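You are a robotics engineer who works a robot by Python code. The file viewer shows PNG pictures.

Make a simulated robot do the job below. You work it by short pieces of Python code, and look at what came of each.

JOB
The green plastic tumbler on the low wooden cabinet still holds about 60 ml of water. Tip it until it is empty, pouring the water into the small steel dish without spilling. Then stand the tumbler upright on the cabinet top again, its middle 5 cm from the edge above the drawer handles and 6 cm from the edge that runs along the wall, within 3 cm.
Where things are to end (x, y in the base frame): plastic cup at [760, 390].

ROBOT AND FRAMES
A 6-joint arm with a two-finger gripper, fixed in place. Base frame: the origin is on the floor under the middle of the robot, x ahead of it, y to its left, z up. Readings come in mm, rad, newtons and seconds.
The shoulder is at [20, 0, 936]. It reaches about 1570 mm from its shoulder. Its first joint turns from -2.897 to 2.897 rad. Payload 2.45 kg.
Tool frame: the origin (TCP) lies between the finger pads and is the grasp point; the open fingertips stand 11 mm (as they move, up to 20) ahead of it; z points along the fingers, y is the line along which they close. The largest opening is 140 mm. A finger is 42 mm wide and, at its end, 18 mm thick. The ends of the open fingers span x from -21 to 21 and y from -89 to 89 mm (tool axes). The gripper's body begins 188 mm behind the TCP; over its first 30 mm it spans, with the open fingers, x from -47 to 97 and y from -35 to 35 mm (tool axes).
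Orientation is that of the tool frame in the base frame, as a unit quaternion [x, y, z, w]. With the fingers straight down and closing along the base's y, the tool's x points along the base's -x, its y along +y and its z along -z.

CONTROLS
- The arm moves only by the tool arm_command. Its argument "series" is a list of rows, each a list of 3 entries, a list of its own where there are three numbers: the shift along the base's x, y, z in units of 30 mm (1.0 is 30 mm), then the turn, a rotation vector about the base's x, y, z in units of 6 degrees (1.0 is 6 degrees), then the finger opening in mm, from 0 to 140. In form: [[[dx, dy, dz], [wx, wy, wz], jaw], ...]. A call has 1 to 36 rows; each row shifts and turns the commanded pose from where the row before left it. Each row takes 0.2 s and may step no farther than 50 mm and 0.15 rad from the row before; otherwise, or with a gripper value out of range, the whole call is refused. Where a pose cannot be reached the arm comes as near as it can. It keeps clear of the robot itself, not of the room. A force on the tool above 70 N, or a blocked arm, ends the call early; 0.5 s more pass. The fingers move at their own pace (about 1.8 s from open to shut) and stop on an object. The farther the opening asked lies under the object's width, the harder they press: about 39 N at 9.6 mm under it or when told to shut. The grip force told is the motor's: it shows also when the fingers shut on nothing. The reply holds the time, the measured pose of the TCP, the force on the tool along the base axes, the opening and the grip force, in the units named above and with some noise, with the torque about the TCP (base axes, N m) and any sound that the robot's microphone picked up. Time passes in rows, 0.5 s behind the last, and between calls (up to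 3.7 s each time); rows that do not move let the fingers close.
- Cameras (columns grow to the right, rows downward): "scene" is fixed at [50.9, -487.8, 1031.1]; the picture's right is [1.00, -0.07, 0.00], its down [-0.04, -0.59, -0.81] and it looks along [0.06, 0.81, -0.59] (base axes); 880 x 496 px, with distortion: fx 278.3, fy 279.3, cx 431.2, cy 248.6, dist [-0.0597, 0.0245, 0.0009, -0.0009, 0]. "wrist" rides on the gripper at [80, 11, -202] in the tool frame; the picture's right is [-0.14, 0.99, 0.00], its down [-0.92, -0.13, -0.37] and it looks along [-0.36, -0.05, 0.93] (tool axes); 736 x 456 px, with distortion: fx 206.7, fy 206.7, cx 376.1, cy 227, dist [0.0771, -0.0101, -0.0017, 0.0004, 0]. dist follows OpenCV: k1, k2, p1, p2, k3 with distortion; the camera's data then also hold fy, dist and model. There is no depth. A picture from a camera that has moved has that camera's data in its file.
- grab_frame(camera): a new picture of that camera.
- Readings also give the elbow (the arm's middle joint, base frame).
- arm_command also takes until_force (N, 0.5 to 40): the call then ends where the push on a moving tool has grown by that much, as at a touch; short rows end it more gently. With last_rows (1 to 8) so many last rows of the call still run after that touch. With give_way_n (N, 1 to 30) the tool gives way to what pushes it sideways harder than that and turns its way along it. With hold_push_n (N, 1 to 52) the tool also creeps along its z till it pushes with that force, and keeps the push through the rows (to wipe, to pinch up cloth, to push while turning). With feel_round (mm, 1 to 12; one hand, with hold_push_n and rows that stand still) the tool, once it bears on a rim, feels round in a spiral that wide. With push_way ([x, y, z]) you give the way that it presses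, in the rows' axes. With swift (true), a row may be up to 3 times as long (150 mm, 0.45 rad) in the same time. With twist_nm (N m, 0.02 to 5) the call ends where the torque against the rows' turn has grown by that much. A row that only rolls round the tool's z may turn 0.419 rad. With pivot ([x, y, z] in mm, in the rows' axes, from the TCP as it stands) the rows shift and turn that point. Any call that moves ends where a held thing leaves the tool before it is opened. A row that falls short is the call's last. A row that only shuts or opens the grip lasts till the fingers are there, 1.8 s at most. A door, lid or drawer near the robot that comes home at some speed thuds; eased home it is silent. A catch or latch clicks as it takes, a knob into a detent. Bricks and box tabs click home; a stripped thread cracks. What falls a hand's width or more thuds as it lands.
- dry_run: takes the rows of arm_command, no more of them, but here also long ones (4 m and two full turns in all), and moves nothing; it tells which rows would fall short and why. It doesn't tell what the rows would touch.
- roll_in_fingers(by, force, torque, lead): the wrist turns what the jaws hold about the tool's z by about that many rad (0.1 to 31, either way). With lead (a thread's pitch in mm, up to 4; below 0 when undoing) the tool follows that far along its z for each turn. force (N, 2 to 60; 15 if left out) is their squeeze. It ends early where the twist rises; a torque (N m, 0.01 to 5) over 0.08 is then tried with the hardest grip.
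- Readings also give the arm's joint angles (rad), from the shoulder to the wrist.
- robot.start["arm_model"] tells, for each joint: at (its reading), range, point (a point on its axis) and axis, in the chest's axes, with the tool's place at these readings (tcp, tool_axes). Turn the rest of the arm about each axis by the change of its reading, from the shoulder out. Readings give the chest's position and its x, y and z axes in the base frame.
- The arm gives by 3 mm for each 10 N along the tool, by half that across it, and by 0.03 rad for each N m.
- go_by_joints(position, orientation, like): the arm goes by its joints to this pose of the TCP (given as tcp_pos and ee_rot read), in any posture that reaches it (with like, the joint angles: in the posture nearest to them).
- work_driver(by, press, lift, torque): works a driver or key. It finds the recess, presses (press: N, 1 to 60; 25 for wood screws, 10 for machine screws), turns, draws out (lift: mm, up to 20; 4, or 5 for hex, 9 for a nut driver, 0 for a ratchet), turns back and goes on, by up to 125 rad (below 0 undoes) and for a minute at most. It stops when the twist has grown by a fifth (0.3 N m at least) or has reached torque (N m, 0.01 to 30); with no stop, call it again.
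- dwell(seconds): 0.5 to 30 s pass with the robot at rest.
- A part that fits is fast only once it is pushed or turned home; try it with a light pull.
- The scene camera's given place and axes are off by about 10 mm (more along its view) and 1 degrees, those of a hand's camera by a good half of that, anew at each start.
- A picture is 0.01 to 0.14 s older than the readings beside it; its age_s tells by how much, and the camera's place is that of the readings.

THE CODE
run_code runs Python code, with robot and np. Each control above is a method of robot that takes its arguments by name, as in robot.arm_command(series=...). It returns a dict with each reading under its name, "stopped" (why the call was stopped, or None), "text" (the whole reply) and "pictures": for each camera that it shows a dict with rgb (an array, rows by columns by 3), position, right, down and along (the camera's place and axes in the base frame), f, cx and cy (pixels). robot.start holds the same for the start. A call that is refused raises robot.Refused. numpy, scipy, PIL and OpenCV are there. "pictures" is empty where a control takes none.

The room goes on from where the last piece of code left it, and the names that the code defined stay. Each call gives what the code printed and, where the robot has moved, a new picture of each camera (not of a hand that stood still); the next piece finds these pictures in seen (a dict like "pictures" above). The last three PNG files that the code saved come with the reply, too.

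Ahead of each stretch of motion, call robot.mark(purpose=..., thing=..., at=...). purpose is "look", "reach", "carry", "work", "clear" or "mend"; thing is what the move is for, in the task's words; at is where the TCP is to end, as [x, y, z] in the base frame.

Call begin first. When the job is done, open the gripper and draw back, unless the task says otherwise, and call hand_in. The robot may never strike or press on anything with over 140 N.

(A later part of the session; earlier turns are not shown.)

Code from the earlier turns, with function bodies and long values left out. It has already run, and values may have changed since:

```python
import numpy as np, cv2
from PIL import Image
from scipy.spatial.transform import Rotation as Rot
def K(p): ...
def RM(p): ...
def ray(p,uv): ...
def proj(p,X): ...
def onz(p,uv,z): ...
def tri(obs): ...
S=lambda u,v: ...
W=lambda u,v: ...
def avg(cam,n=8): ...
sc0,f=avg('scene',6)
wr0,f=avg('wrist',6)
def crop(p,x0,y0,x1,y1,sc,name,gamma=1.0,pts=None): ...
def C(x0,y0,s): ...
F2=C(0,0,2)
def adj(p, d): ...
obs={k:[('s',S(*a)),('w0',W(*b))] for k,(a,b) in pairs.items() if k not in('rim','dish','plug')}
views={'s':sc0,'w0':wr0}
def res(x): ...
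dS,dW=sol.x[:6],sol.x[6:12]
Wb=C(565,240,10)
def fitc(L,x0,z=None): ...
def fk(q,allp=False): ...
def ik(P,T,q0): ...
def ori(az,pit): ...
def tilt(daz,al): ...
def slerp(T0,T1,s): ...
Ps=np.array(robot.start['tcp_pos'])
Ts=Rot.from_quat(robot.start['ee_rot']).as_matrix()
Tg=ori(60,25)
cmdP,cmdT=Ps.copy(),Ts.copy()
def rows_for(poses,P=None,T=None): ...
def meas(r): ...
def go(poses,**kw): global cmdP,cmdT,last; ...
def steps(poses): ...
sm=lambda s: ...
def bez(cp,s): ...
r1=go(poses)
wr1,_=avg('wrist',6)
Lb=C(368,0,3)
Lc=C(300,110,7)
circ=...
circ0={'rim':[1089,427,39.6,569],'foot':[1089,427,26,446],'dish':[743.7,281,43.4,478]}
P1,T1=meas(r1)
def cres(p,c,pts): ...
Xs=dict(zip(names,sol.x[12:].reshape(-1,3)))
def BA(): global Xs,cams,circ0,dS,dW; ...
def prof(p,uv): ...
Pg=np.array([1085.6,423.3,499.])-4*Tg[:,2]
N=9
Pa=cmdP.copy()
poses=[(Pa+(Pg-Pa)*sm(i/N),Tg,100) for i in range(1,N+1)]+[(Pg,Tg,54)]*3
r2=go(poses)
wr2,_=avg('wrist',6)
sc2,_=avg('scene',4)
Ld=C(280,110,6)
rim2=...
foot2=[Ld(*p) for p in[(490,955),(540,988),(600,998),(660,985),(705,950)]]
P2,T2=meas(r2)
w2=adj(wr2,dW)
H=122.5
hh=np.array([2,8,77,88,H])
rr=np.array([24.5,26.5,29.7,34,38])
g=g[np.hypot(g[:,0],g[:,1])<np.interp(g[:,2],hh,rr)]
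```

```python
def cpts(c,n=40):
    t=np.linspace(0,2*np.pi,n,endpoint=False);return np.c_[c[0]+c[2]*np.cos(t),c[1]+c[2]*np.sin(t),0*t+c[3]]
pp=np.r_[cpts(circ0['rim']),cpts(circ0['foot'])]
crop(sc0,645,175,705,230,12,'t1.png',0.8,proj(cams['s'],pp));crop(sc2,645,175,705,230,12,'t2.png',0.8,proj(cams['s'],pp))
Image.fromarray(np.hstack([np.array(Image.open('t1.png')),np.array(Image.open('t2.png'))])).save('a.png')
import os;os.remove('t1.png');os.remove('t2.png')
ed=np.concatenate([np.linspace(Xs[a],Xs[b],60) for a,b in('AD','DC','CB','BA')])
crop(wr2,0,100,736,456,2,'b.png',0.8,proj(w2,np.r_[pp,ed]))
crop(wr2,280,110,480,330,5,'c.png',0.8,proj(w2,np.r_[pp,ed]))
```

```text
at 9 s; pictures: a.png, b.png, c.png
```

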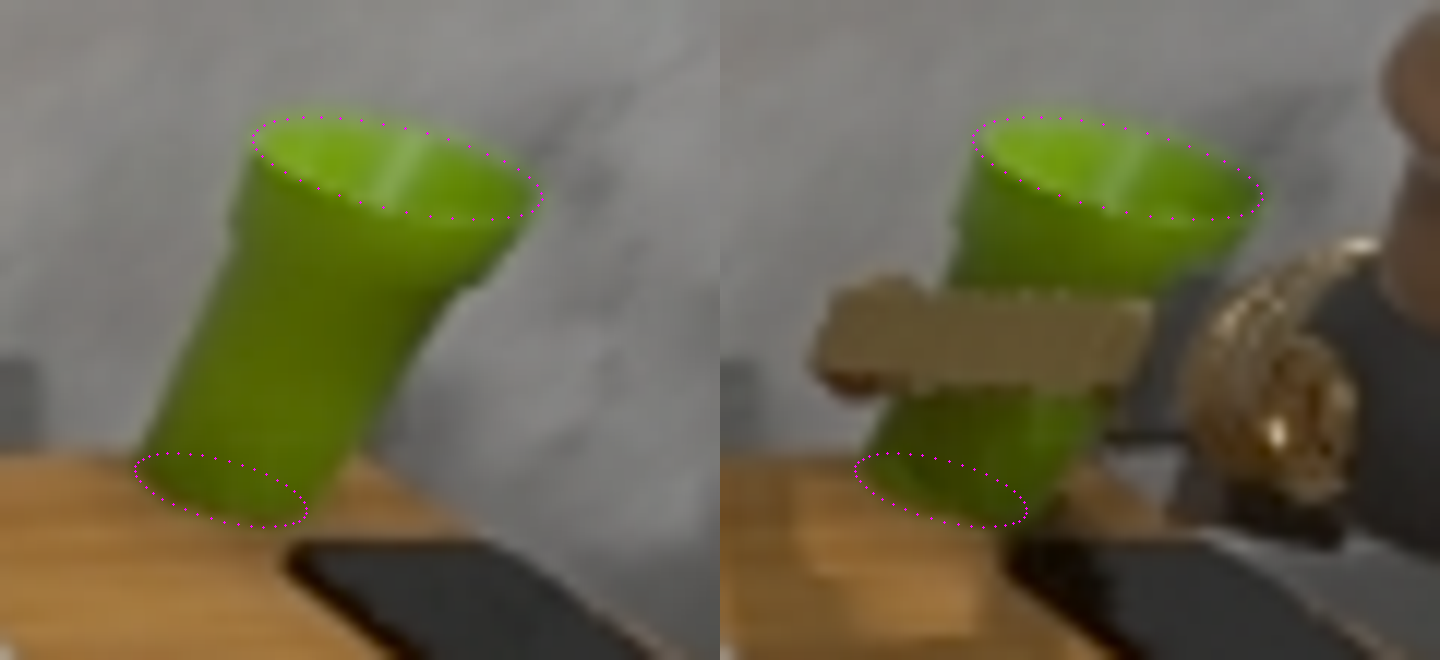

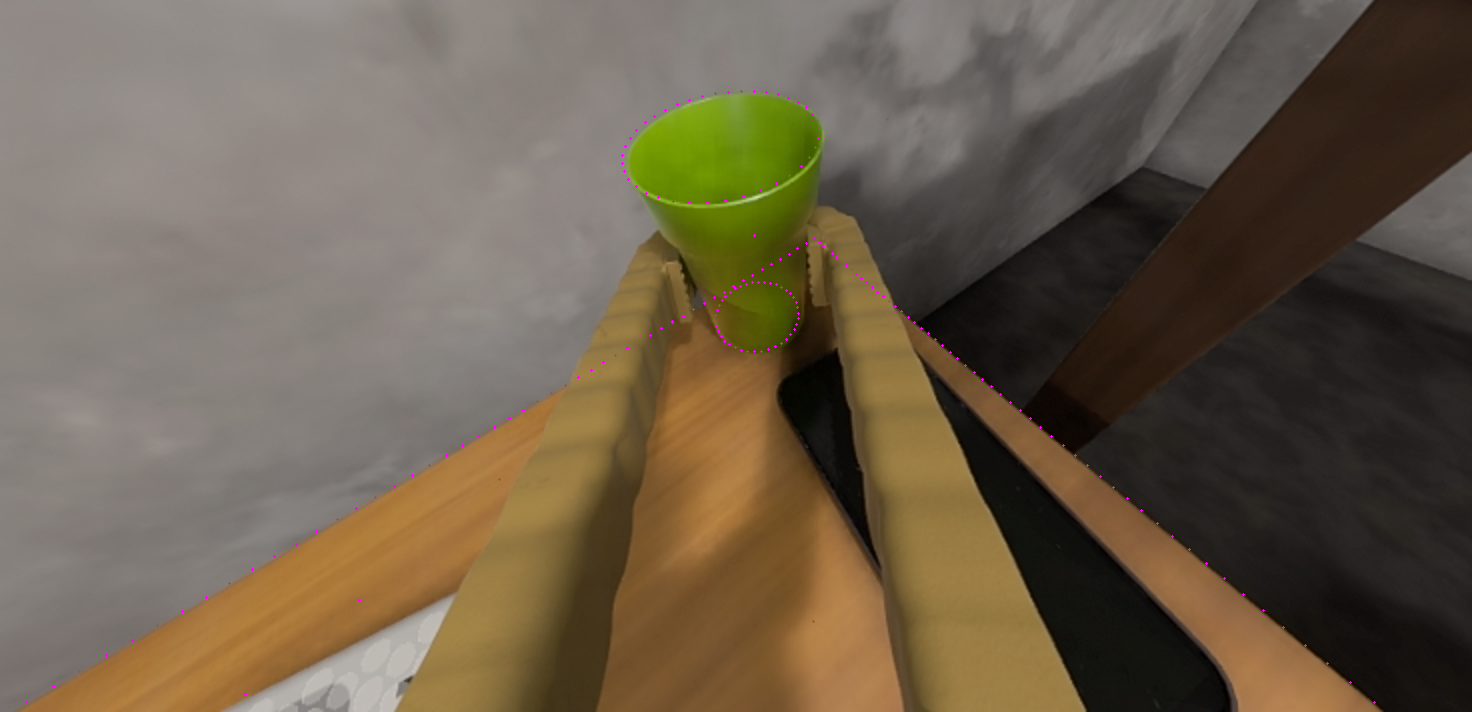

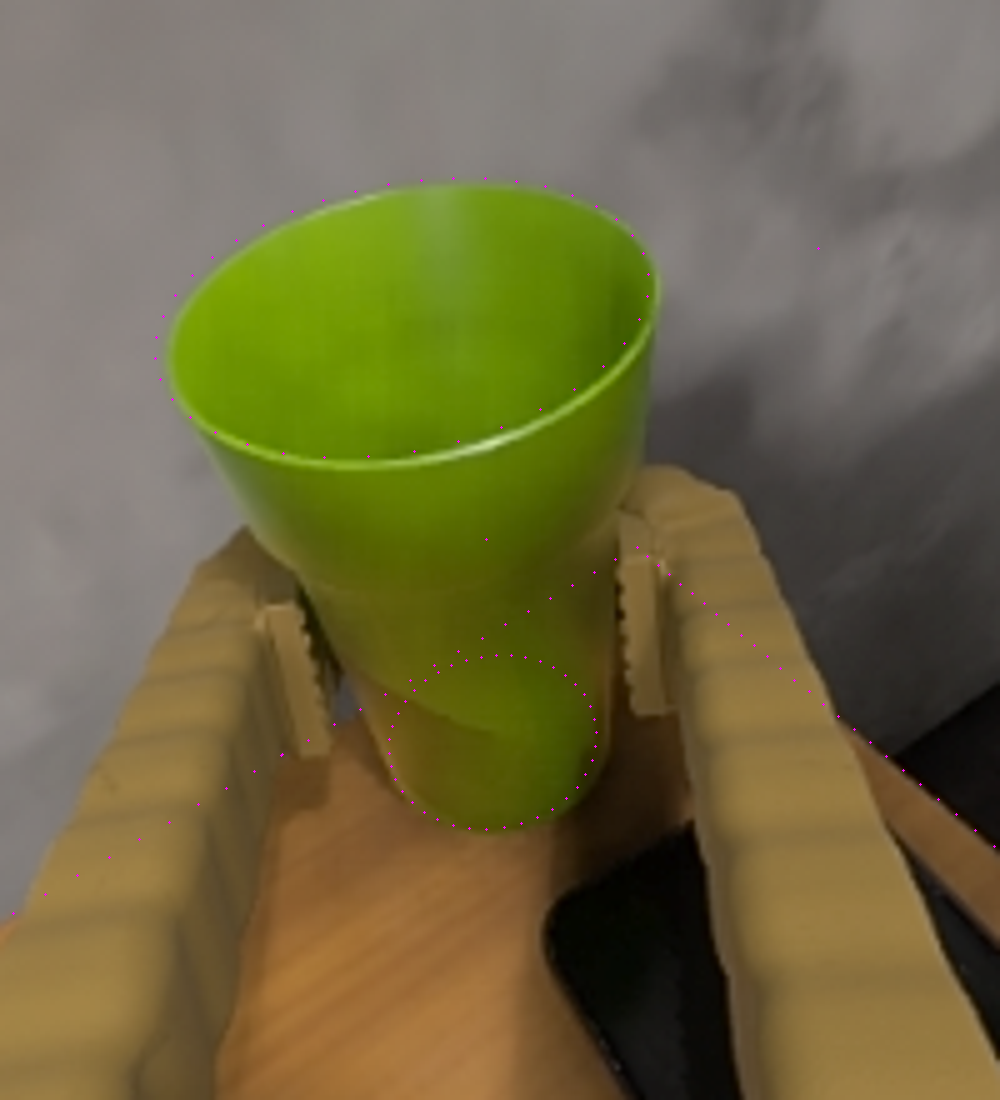

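```python
from scipy.spatial import cKDTree
rim0=np.array([1086.1,420.6,569.2]);RR=38.4
rimT=T2.T@(rim0-P2);axT=T2.T@np.array([0,0,1.]);print(rimT,axT)
# point cloud of held cup + hand, tool frame
cupW=np.concatenate([cpts([rim0[0],rim0[1],np.interp(h,[0,6,77,88,H],[25,27.8,31,35.2,39]),447+h],72) for h in np.linspace(0,H,42)])
cupT=(cupW-P2)@T2
fg=[]
for z in np.arange(-188,21,4.):
    yo=np.interp(z,[-188,-10,20],[38,52,50])
    for x in np.linspace(-22,22,12):
        for y in(yo,yo-10,yo-20): fg+=[[x,y,z],[x,-y,z]]
body=np.mgrid[-47:100:7,-45:46:9,-250:-187:10].reshape(3,-1).T
handT=np.r_[np.array(fg),body]
def env():
    dc=circ0['dish']
    return cKDTree(np.concatenate([cpts([dc[0],dc[1],np.interp(z,[447,dc[3]],[37,dc[2]+.7]),z],120) for z in np.linspace(447,dc[3],12)]))
dishK=env()
def boxd(Q,lo,hi): return np.linalg.norm(np.maximum(0,np.maximum(np.array(lo)-Q,Q-np.array(hi))),axis=1).min()
def clear(P,T,sets=None):
    o=[]
    for A in sets or (cupT,handT):
        Q=P+A@T.T;o+=[dishK.query(Q)[0].min(),min(boxd(Q,[711,178,0],[1154,452,447]),boxd(Q,[655,178,0],[712,452,428])),boxd(Q,[805,212,0],[932,398,461]),505-Q[:,1].max()]
    return np.array(o).round()
AZ,DAZ=70,5
dvec=np.array([np.cos(np.radians(DAZ)),np.sin(np.radians(DAZ)),0])
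Tup=Rot.from_euler('z',AZ-60,degrees=True).as_matrix()@Tg
lipT=rimT+RR*Tup.T@dvec
def pourpose(al):
    dc=circ0['dish'];T=tilt(DAZ,al)@Tup
    lip=np.array([dc[0],dc[1],dc[3]+np.interp(al,[50,60,70,80,90,115],[52,38,25,18,15,15])])-np.interp(al,[50,85,115],[15,15,8])*dvec
    return lip-T@lipT,T
for al in(50,55,60,65,70,75,80,90,100,110,115): 
    p,t=pourpose(al);print(al,p.round(),clear(p,t))
Pe,Te=pourpose(52)
N=30;carry=[]
for i in range(1,N+1):
    s=sm(i/N)
    p=bez([cmdP,cmdP+[0,0,120],[900,330,590],[700,278,590],Pe],s)
    al=52*sm(np.clip((i/N-.5)/.5,0,1))
    carry.append((p,tilt(DAZ,al)@slerp(Tg,Tup,sm(np.clip((i/N-.1)/.6,0,1))),54))
    print(i,p.round(),round(al),clear(*carry[-1][:2]))
print(steps(carry))
```

```text
[ 61.856   0.447 -27.066] [ 0.907 -0.003 -0.421]
50 [654. 271. 518.] [ 29.  42. 102. 189.   4.  34. 107. 189.]
55 [653. 271. 518.] [ 27.  46.  97. 189.   7.  33. 108. 189.]
60 [653. 271. 518.] [ 24.  49.  93. 189.   9.  33. 109. 189.]
65 [653. 271. 518.] [ 20.  53.  89. 189.  12.  34. 109. 189.]
70 [654. 271. 518.] [ 17.  50.  85. 188.  14.  35. 107. 188.]
75 [655. 271. 521.] [ 16.  50.  84. 188.  16.  37. 106. 188.]
80 [657. 271. 524.] [ 16.  48.  82. 188.  18.  39. 104. 187.]
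90 [664. 272. 534.] [ 18.  47.  80. 187.  19.  44.  99. 186.]
100 [675. 273. 545.] [ 23.  47.  77. 186.  22.  51.  95. 185.]
110 [687. 274. 554.] [ 28.  47.  75. 186.  26.  57.  82. 183.]
115 [693. 274. 559.] [ 29.  47.  74. 185.  29.  60.  76. 183.]
1 [1084.  420.  502.] 0 [295.   0. 127.  45. 164.  27.  81.  36.]
2 [1084.  420.  507.] 0 [295.   5. 127.  45. 166.  31.  85.  36.]
3 [1083.  420.  513.] 0 [295.  12. 126.  45. 169.  38.  92.  37.]
4 [1081.  419.  522.] 0 [293.  20. 125.  46. 173.  47. 100.  37.]
5 [1078.  417.  532.] 0 [290.  30. 123.  47. 177.  56. 105.  39.]
6 [1073.  415.  542.] 0 [284.  40. 120.  50. 180.  66. 108.  42.]
7 [1065.  411.  551.] 0 [276.  50. 115.  54. 181.  76. 109.  46.]
8 [1053.  406.  561.] 0 [265.  59. 108.  59. 181.  85. 109.  51.]
9 [1039.  400.  569.] 0 [251.  67.  99.  65. 178.  93. 106.  58.]
10 [1021.  392.  576.] 0 [233.  74.  89.  73. 174. 100. 102.  66.]
11 [1000.  383.  581.] 0 [212.  79.  79.  81. 170. 106.  97.  75.]
12 [976. 374. 585.] 0 [188.  83.  72.  91. 165. 110.  96.  85.]
13 [950. 363. 587.] 0 [162.  85.  71. 101. 150. 112.  98.  96.]
14 [922. 352. 588.] 0 [135.  86.  72. 112. 132. 113.  99. 108.]
15 [892. 341. 588.] 0 [106.  86.  72. 123. 115. 112.  98. 119.]
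16 [862. 331. 586.] 1 [ 79.  84.  70. 134.  99. 110.  96. 130.]
17 [832. 321. 583.] 3 [ 57.  80.  66. 144.  85. 106.  92. 141.]
18 [803. 311. 579.] 5 [ 47.  76.  62. 153.  76. 100.  86. 150.]
19 [776. 303. 575.] 9 [ 38.  70.  57. 161.  65.  92.  78. 159.]
20 [752. 295. 569.] 13 [ 33.  63.  64. 168.  52.  83.  70. 166.]
21 [730. 289. 564.] 18 [ 29.  56.  79. 174.  47.  74.  70. 173.]
22 [711. 284. 557.] 23 [ 19.  50.  96. 178.  47.  65.  78. 178.]
23 [695. 280. 550.] 29 [ 15.  47. 109. 182.  31.  55.  88. 181.]
24 [682. 277. 544.] 34 [ 23.  51. 117. 185.  14.  46.  93. 184.]
25 [672. 275. 537.] 39 [ 30.  50. 116. 187.  11.  41.  96. 186.]
26 [664. 273. 531.] 43 [ 32.  46. 113. 188.  11.  41. 100. 188.]
27 [659. 272. 526.] 47 [ 32.  44. 107. 189.   9.  40. 104. 189.]
28 [656. 271. 522.] 49 [ 31.  43. 103. 189.   6.  38. 106. 189.]
29 [654. 271. 519.] 51 [ 29.  43. 101. 189.   5.  35. 107. 189.]
30 [653. 271. 518.] 52 [ 29.  43. 100. 189.   5.  34. 108. 189.]
(np.float64(31.94099074804148), np.float64(0.09062266610947758))
at 9 s; pictures: none, as the robot has not moved
```

```python
def pourpose(al):
    dc=circ0['dish'];T=tilt(DAZ,al)@Tup
    lip=np.array([dc[0],dc[1],dc[3]+np.interp(al,[50,60,70,80,90,115],[63,43,25,17,15,15])])-np.interp(al,[50,85,115],[15,15,8])*dvec
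    return lip-T@lipT,T
Pe,Te=pourpose(52)
N=30;carry=[]
for i in range(1,N+1):
    s=sm(i/N)
    p=bez([cmdP,cmdP+[0,0,120],[900,330,590],[695,278,600],Pe],s)
    al=52*sm(np.clip((i/N-.5)/.5,0,1))
    carry.append((p,tilt(DAZ,al)@slerp(Tg,Tup,sm(np.clip((i/N-.1)/.6,0,1))),54))
cl=np.min([clear(*c[:2]) for c in carry[3:]],0);print(cl)
carry+=[carry[-1]]*3
dr=robot.dry_run(series=rows_for(carry+[(*pourpose(a),54) for a in(75,95,115)]));print(dr['text'])
if cl.min()>=12 and 'every row' in dr['text']:
    robot.mark(purpose='carry',thing='green plastic tumbler',at=[float(v) for v in Pe])
    r3=go(carry)
    wr3,_=avg('wrist',6);sc3,_=avg('scene',4)
    P3,T3=meas(r3);w3=adj(wr3,dW)
    rimcT=(cpts([*rim0[:2],RR,rim0[2]])-P2)@T2
    pp=np.r_[cpts(circ0['dish']),P3+rimcT@T3.T,ed]
    crop(wr3,280,80,520,320,5,'c.png',0.8,proj(w3,pp))
    crop(sc3,540,170,700,280,7,'a.png',0.8,proj(cams['s'],pp))
```

```text
[23. 20. 63. 46. 12. 44. 78. 37.]
every row is in reach
time_s: 16.1
tcp_pos: [653.8, 271.4, 528.2]
ee_rot: [0.825, 0.316, 0.077, -0.463]
ft_force: [0.6, 0.1, -1.4]
mean force: [-0.07, -0.07, -1.19]
moment: [-0.01, -0.03, -0.05]
grip_width: 60.8
grasp_force: 24.1
joint angles: [-0.016, 1.028, 0.0, 2.089, 1.37, 0.981, 1.068]
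elbow: [643.8, 11.2, 1255.9]
joints allow a turn about the tool's z of: [1.92, -4.014]
chest position: [-0.2, 0.3, 934.3]
chest axes: [[1.0, 0.0, -0.0001], [0.0, 1.0, 0.0], [0.0001, 0.0, 1.0]]
stopped None err [0.474 0.454 0.422] [ 0.172 -0.055 -0.174]
at 16 s; pictures: scene, wrist, c.png, a.png
```

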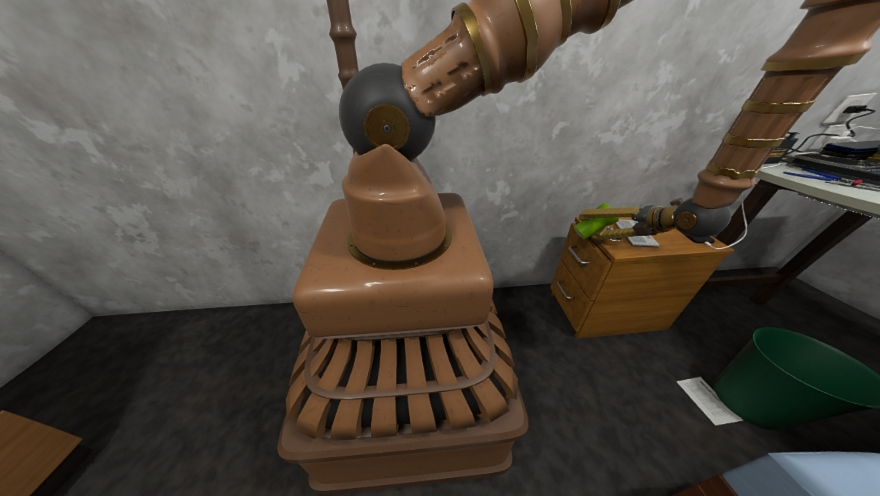

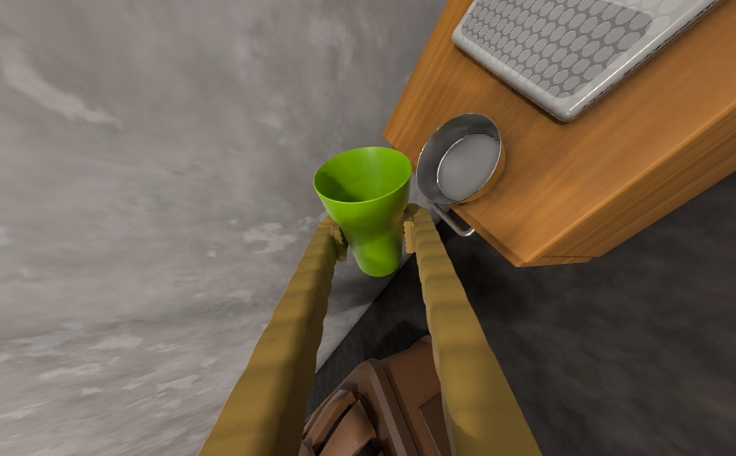

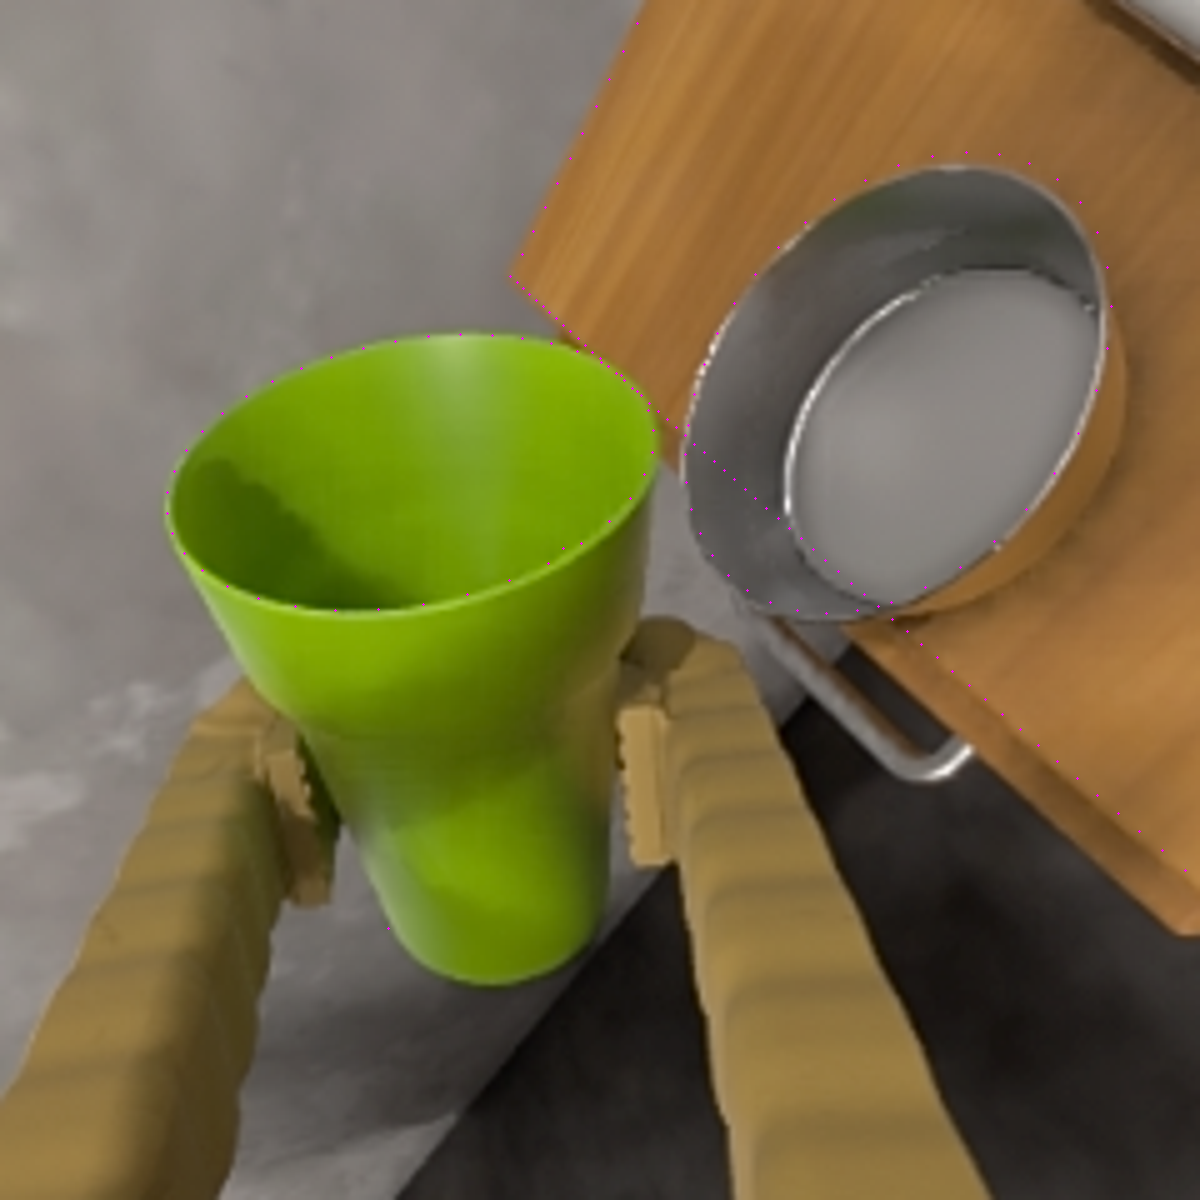

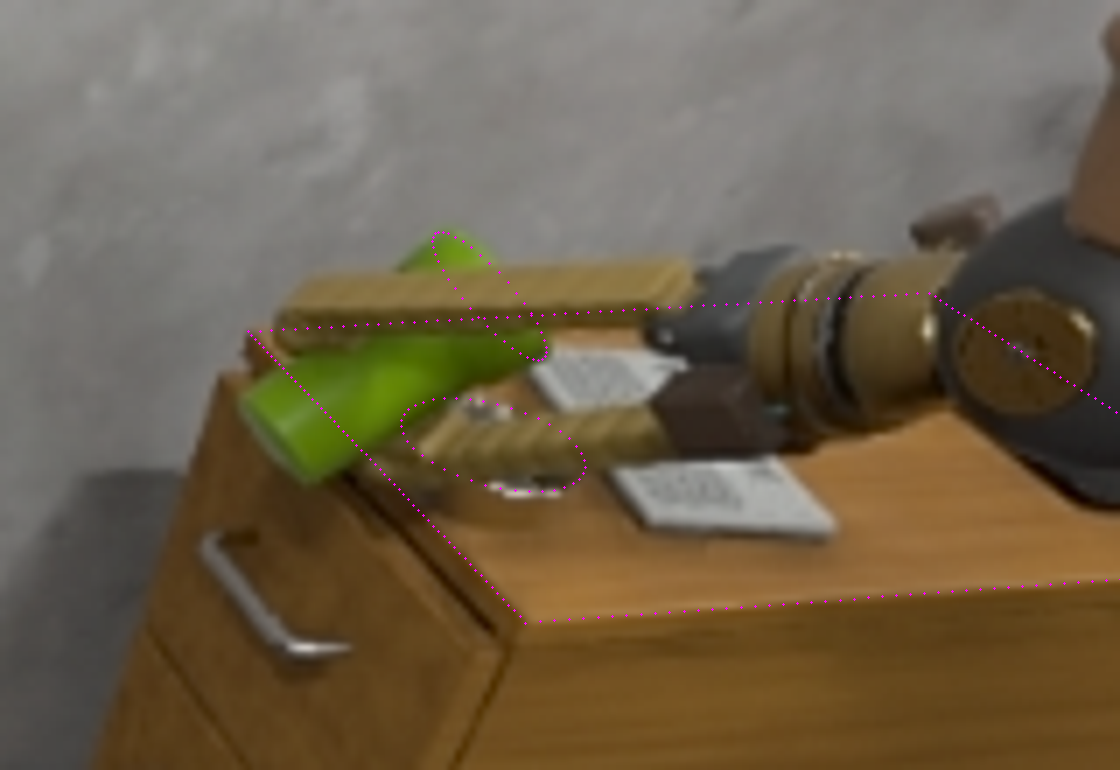

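```python
Le=C(280,80,5)
dish3=[Le(*p) for p in[(683,460),(693,400),(713,347),(745,295),(785,248),(840,203),(900,175),(960,167),(1020,176),(1070,212),(1097,265),(1104,330),(1095,390),(1075,440),(1045,490),(1000,545),(940,590),(880,615),(820,621),(760,612),(712,575),(690,525)]]
views['w3']=wr3;circ['dish'].append(('w3',dish3));obs['A'].append(('w3',Le(509,275)))
BA()
print('dish from w3 alone',fitc([(cams['w3'],dish3)],[745,280,42],circ0['dish'][3]))
w2=adj(wr2,dW);rf=fitc([(w2,rim2)],[1085,423,39],circ0['rim'][3]);print(rf)
crop(sc3,540,170,760,280,6,'a.png',0.8,proj(cams['s'],P3+handT[:len(fg):5]@T3.T))
```

```text
big A w3 [-0.109  0.766]
  big B s [ 0.821 -0.211]
   rim s -0.11 0.18
   rim w0 -0.06 0.14
   rim w1 0.07 0.27
   foot s 0.21 0.1
   foot w0 -0.09 0.19
   foot w1 0.01 0.24
   dish s -0.22 0.18
   dish w0 0.0 0.16
   dish w3 0.01 0.24
  pad [-24.152  55.227 -12.576] [ 0.334 -0.204  0.679  0.081]
  pad [  9.409  56.047 -10.334] [ 0.001  0.184 -0.058 -0.171]
22.923835543737134 [ 1.615 -5.915  5.882 -0.014 -0.005  0.022] [ 3.574 -2.302  5.031  0.001 -0.003 -0.002]
A [711.126 451.643 448.043]
B [710.72  177.908 448.02 ]
C [1153.484  178.357  448.02 ]
D [1154.036  452.354  448.108]
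kb1 [838.59  396.262 462.318]
kb2 [806.046 230.657 460.617]
desk [1149.594  344.491  700.317]
deskb [1150.828  344.929  678.812]
{'rim': array([1085.475,  423.566,   38.995,  570.297]), 'foot': array([1085.489,  423.583,   25.452,  449.598]), 'dish': array([744.434, 279.591,  42.77 , 480.685])}
dish from w3 alone (array([744.367, 279.561,  42.775]), np.float64(0.23558237205034505))
(array([1085.791,  420.999,   38.33 ]), np.float64(0.1632853331231247))
at 16 s; pictures: a.png
```

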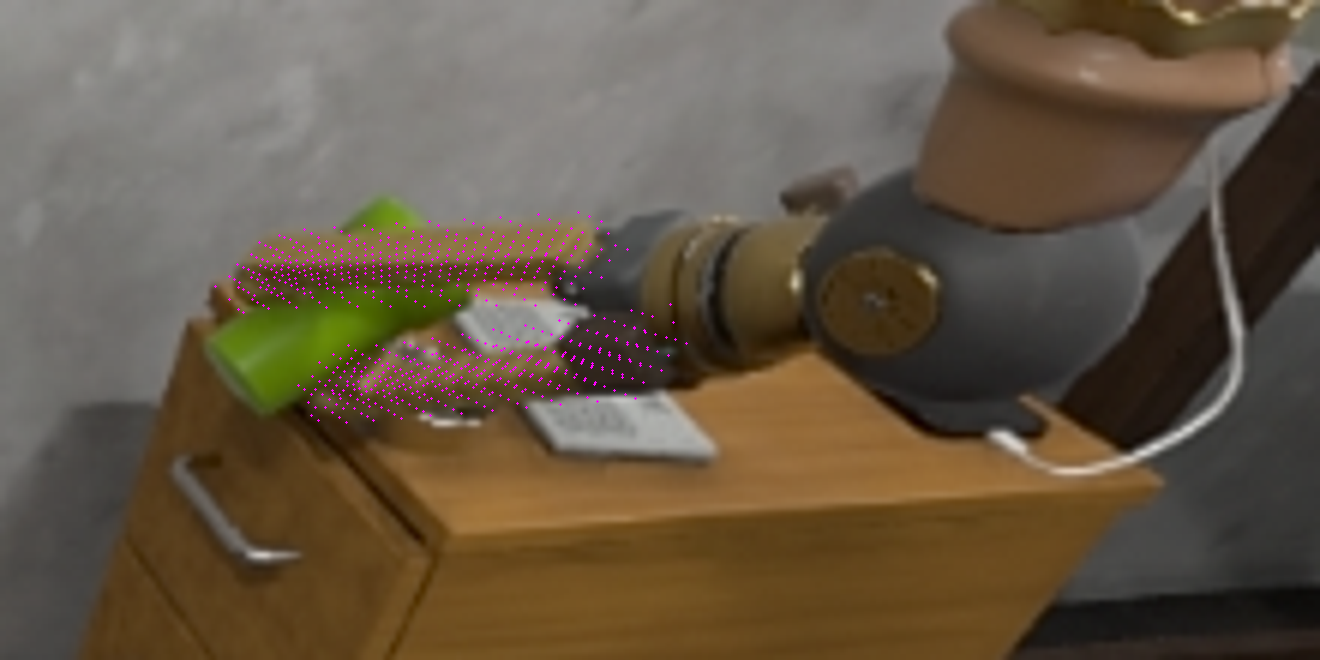

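```python
rim0=np.array([rf[0][0],rf[0][1],circ0['rim'][3]]);rimT=T2.T@(rim0-P2);lipT=rimT+RR*Tup.T@dvec;dishK=env()
rimcT=(cpts([*rim0[:2],RR,rim0[2]])-P2)@T2
als=52+np.cumsum([1.5,2.8,3.2,3.2,2.6,1.7]+[.9]*20+[1.2,1.8,2.6,3.4,4,4,3.8,3,2,1.2])
pour=[(*pourpose(a),54) for a in als]
cl=np.min([clear(*c[:2]) for c in pour],0);print(als[-1],cl,steps(pour))
dr=robot.dry_run(series=rows_for(pour));print(dr['text'])
if cl.min()>=10 and 'every row' in dr['text']:
    robot.mark(purpose='work',thing='pour the water from the tumbler into the small steel dish',at=[float(v) for v in pour[-1][0]])
    r4=go(pour)
    wq=robot.grab_frame(camera='wrist')['pictures']['wrist'];crop(wq,280,60,520,300,4,'b.png',0.8)
    r4=robot.dwell(seconds=1.5);print(r4['text'])
    wr4,_=avg('wrist',6);sc4,_=avg('scene',4)
    crop(wr4,280,60,520,300,5,'c.png',0.8)
    crop(sc4,540,170,700,280,7,'a.png',0.8)
```

```text
111.99999999999997 [ 14.  48.  77. 187.  10.  37.  81. 184.] (np.float64(6.150845491695412), np.float64(0.06981317007977333))
every row is in reach
time_s: 23.7
tcp_pos: [688.0, 272.3, 557.8]
ee_rot: [0.771, 0.05, -0.36, -0.523]
ft_force: [0.4, 0.2, 0.2]
moment: [0.01, -0.03, 0.02]
grip_width: 60.8
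grasp_force: 23.7
joint angles: [-0.03, 1.21, 0.0, 1.669, 0.908, 1.538, 2.323]
elbow: [693.1, 19.0, 1138.2]
joints allow a turn about the tool's z of: [0.698, -5.236]
chest position: [-0.2, 0.3, 934.3]
chest axes: [[1.0, 0.0, -0.0002], [0.0, 1.0, 0.0], [0.0002, 0.0, 1.0]]
stopped None err [ 0.841 -0.628  0.127] [ 0.247 -0.029  0.193]
time_s: 25.4
tcp_pos: [687.9, 272.2, 557.3]
ee_rot: [0.773, 0.048, -0.361, -0.52]
ft_force: [-0.2, 0.1, -0.6]
mean force: [0.09, -0.07, -0.45]
moment: [0.0, 0.04, -0.04]
grip_width: 60.8
grasp_force: 23.5
joint angles: [-0.03, 1.208, 0.0, 1.67, 0.908, 1.532, 2.328]
elbow: [693.0, 20.2, 1140.7]
chest position: [-0.2, 0.3, 934.3]
chest axes: [[1.0, 0.0, -0.0002], [0.0, 1.0, 0.0], [0.0002, 0.0, 1.0]]
at 25 s; pictures: scene, wrist, b.png, c.png, a.png
```

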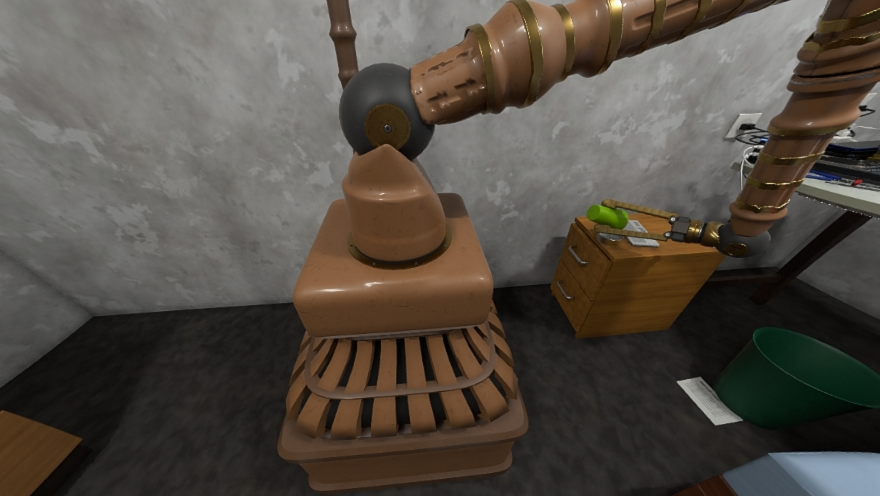

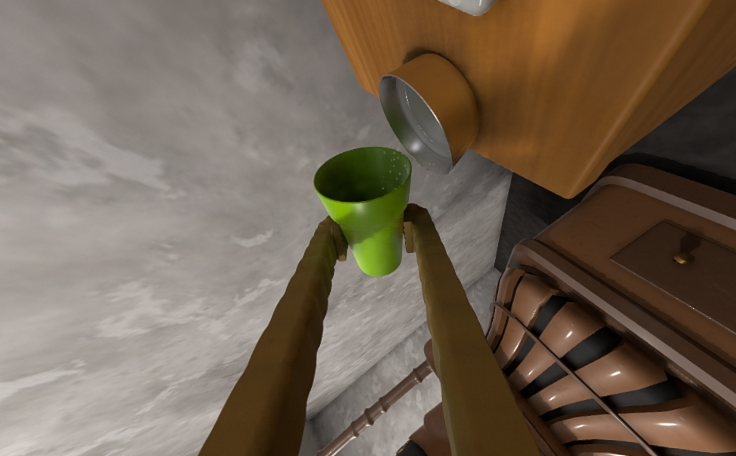

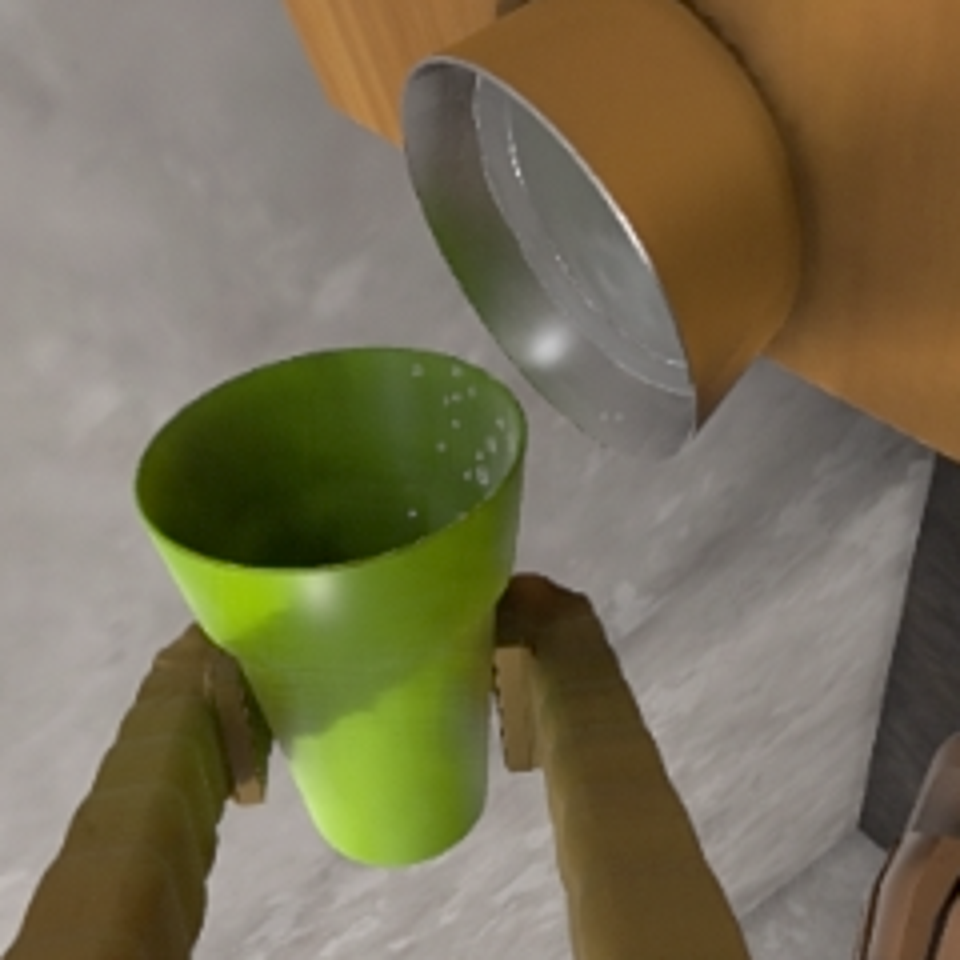

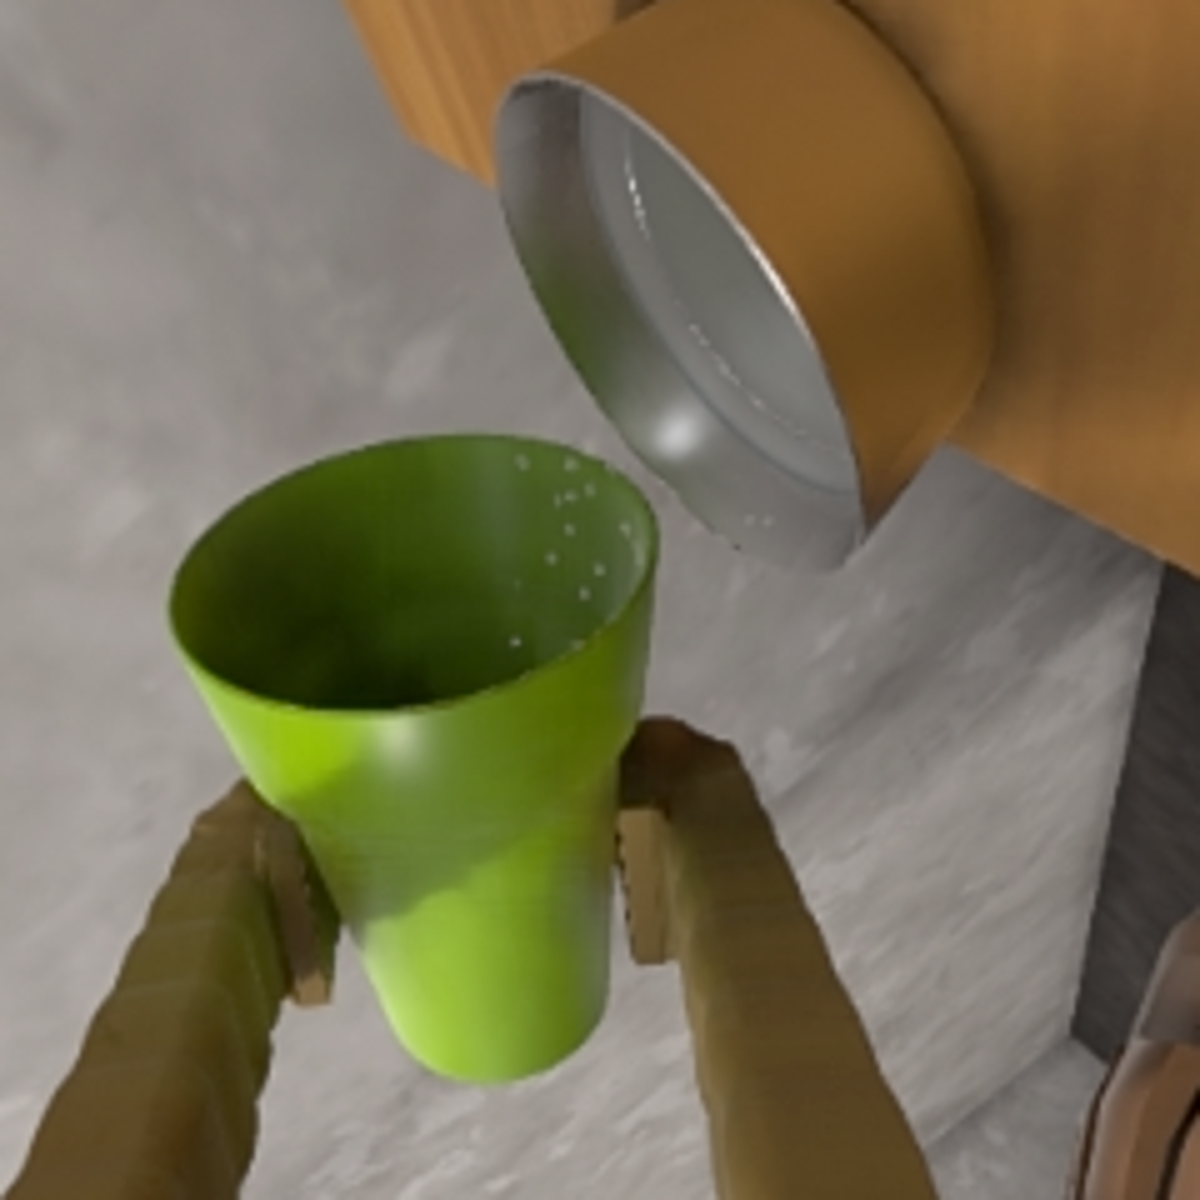

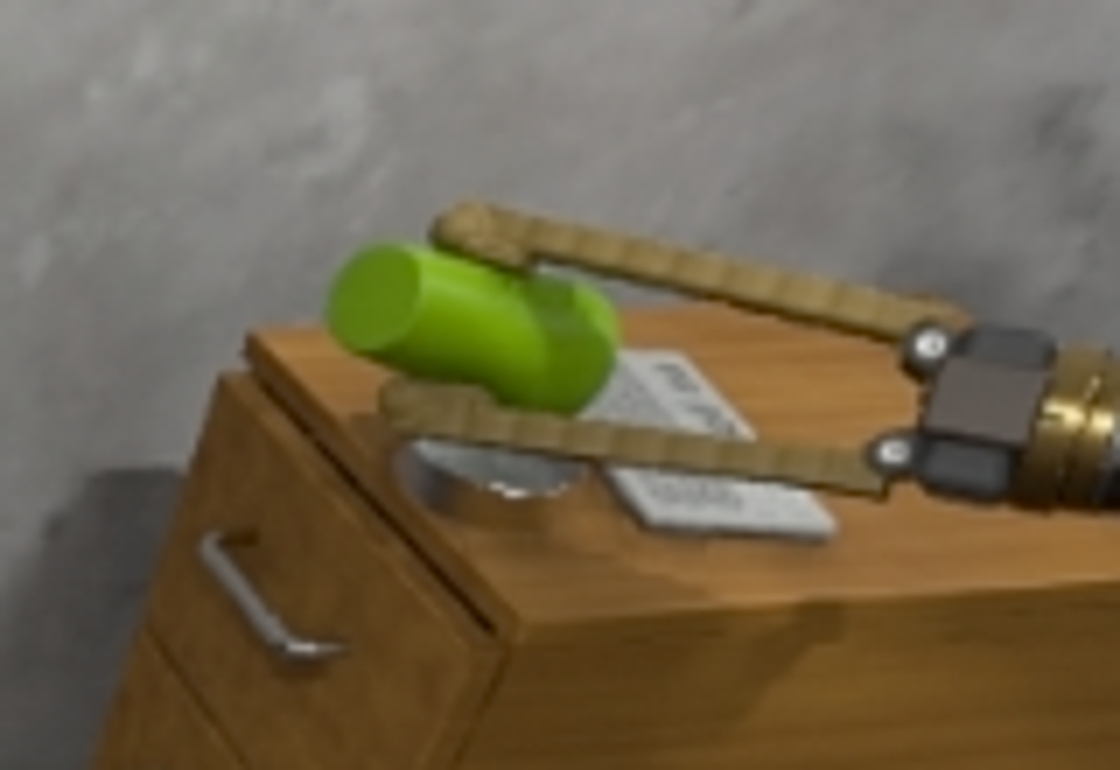

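```python
print('foot',fitc([(w2,foot2)],[1085,423,25],circ0['foot'][3]))
footT=T2.T@(np.array([1086.6,421.6,448.])-P2)
Pp=np.array([760.5,391,448.])-Tup@footT;Pp[2]=Pg[2];print(Pp)
N=32;back=[]
for i in range(1,N+1):
    u=i/N;s=sm(u)
    p=bez([cmdP,[655,272,555],[670,285,575],[Pp[0],Pp[1],585],Pp+[0,0,45],Pp],s)
    al=112*(1-sm(np.clip(u/.68,0,1)))
    T=tilt(DAZ,al)@Tup;back.append((p,T,54))
    print(i,p.round(),round(al),(p+T@lipT).round(),clear(p,T))
print(steps(back))
```

```text
foot (array([1087.687,  423.349,   27.248]), np.float64(0.15577871723492653))
[758.964 388.84  500.69 ]
1 [687. 273. 558.] 111 [736. 279. 496.] [ 29.  49.  77. 187.  28.  60.  82. 184.]
2 [685. 273. 558.] 109 [737. 279. 498.] [ 30.  50.  77. 186.  28.  60.  85. 184.]
3 [683. 273. 557.] 106 [738. 279. 501.] [ 32.  53.  78. 186.  27.  60.  91. 184.]
4 [681. 273. 557.] 102 [740. 280. 505.] [ 34.  57.  79. 186.  26.  60.  98. 185.]
5 [679. 273. 558.] 97 [742. 281. 510.] [ 37.  63.  80. 186.  26.  60. 102. 184.]
6 [676. 274. 558.] 91 [744. 282. 518.] [ 41.  70.  83. 185.  25.  59. 106. 184.]
7 [675. 276. 559.] 85 [746. 283. 526.] [ 46.  78.  87. 183.  25.  60. 110. 183.]
8 [674. 278. 560.] 78 [749. 286. 536.] [ 51.  85.  93. 181.  26.  61. 111. 181.]
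9 [674. 281. 561.] 70 [752. 289. 547.] [ 54.  89. 101. 178.  30.  65. 111. 178.]
10 [676. 285. 563.] 63 [755. 294. 559.] [ 54.  87. 109. 174.  32.  67. 109. 174.]
11 [679. 291. 564.] 55 [757. 300. 571.] [ 51.  84. 119. 169.  31.  66. 105. 169.]
12 [684. 298. 566.] 47 [760. 306. 583.] [ 46.  78. 124. 162.  30.  65. 103. 162.]
13 [690. 306. 567.] 40 [763. 314. 595.] [ 39.  71. 125. 155.  34.  67. 102. 155.]
14 [697. 315. 568.] 33 [766. 323. 605.] [ 33.  64. 119. 147.  39.  71.  98. 146.]
15 [705. 325. 568.] 26 [769. 332. 613.] [ 30.  61. 108. 137.  41.  74.  91. 137.]
16 [713. 335. 568.] 19 [772. 341. 619.] [ 29.  60.  96. 128.  44.  77.  84. 127.]
17 [721. 344. 566.] 14 [775. 351. 623.] [ 29.  60.  85. 119.  49.  80.  78. 118.]
18 [729. 353. 564.] 9 [778. 359. 626.] [ 29.  59.  74. 110.  55.  81.  74. 108.]
19 [736. 362. 560.] 5 [780. 367. 625.] [ 29.  57.  64. 102.  60.  81.  70. 100.]
20 [742. 369. 556.] 2 [783. 374. 623.] [30. 54. 55. 95. 62. 79. 67. 93.]
21 [747. 375. 551.] 0 [786. 380. 620.] [32. 49. 48. 89. 62. 75. 62. 87.]
22 [751. 380. 546.] 0 [790. 385. 614.] [34. 44. 41. 85. 59. 70. 56. 82.]
23 [754. 383. 539.] 0 [793. 388. 608.] [36. 38. 34. 81. 55. 64. 50. 79.]
24 [756. 386. 533.] 0 [795. 391. 602.] [37. 31. 28. 79. 51. 58. 44. 76.]
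25 [758. 387. 527.] 0 [796. 392. 595.] [38. 25. 24. 77. 46. 51. 37. 75.]
26 [758. 388. 521.] 0 [797. 393. 589.] [39. 19. 21. 77. 41. 45. 31. 74.]
27 [759. 389. 515.] 0 [798. 394. 584.] [39. 13. 18. 76. 36. 40. 26. 74.]
28 [759. 389. 510.] 0 [798. 394. 579.] [39.  8. 17. 76. 32. 35. 21. 73.]
29 [759. 389. 506.] 0 [798. 394. 575.] [39.  4. 17. 76. 28. 31. 17. 73.]
30 [759. 389. 503.] 0 [798. 394. 572.] [39.  1. 17. 76. 26. 28. 14. 73.]
31 [759. 389. 501.] 0 [798. 394. 570.] [39.  0. 17. 76. 24. 26. 12. 73.]
32 [759. 389. 501.] 0 [798. 394. 569.] [39.  0. 17. 76. 23. 25. 11. 73.]
(np.float64(12.81974230582916), np.float64(0.13449044814520217))
at 25 s; pictures: none, as the robot has not moved
```

```python
back+=[back[-1]]*2
dr=robot.dry_run(series=rows_for(back));print(dr['text'])
if 'every row' in dr['text']:
    robot.mark(purpose='carry',thing='green plastic tumbler',at=[float(v) for v in Pp])
    r5=go(back)
    wr5,_=avg('wrist',6);sc5,_=avg('scene',4)
    P5,T5=meas(r5);w5=adj(wr5,dW)
    pp=np.r_[cpts(circ0['dish']),P5+rimcT@T5.T,ed]
    crop(wr5,250,120,520,420,4,'c.png',0.8,proj(w5,pp))
    crop(sc5,540,170,700,280,7,'a.png',0.8)
```

```text
every row is in reach
time_s: 32.3
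tcp_pos: [760.0, 386.8, 501.1]
ee_rot: [0.692, 0.483, 0.44, -0.308]
ft_force: [-0.1, -0.3, -0.2]
mean force: [0.04, 0.24, -0.62]
moment: [0.01, -0.02, -0.02]
grip_width: 60.8
grasp_force: 23.2
joint angles: [-0.178, 1.133, 0.0, 2.103, 2.133, 1.18, -0.084]
elbow: [662.7, 115.9, 1190.6]
joints allow a turn about the tool's z of: [2.967, -2.793]
chest position: [-0.2, 0.3, 934.3]
chest axes: [[1.0, 0.0, -0.0001], [0.0, 1.0, -0.0001], [0.0001, 0.0001, 1.0]]
stopped None err [ 1.036 -2.04   0.41 ] [-0.024  0.084 -0.127]
at 32 s; pictures: scene, wrist, c.png, a.png
```

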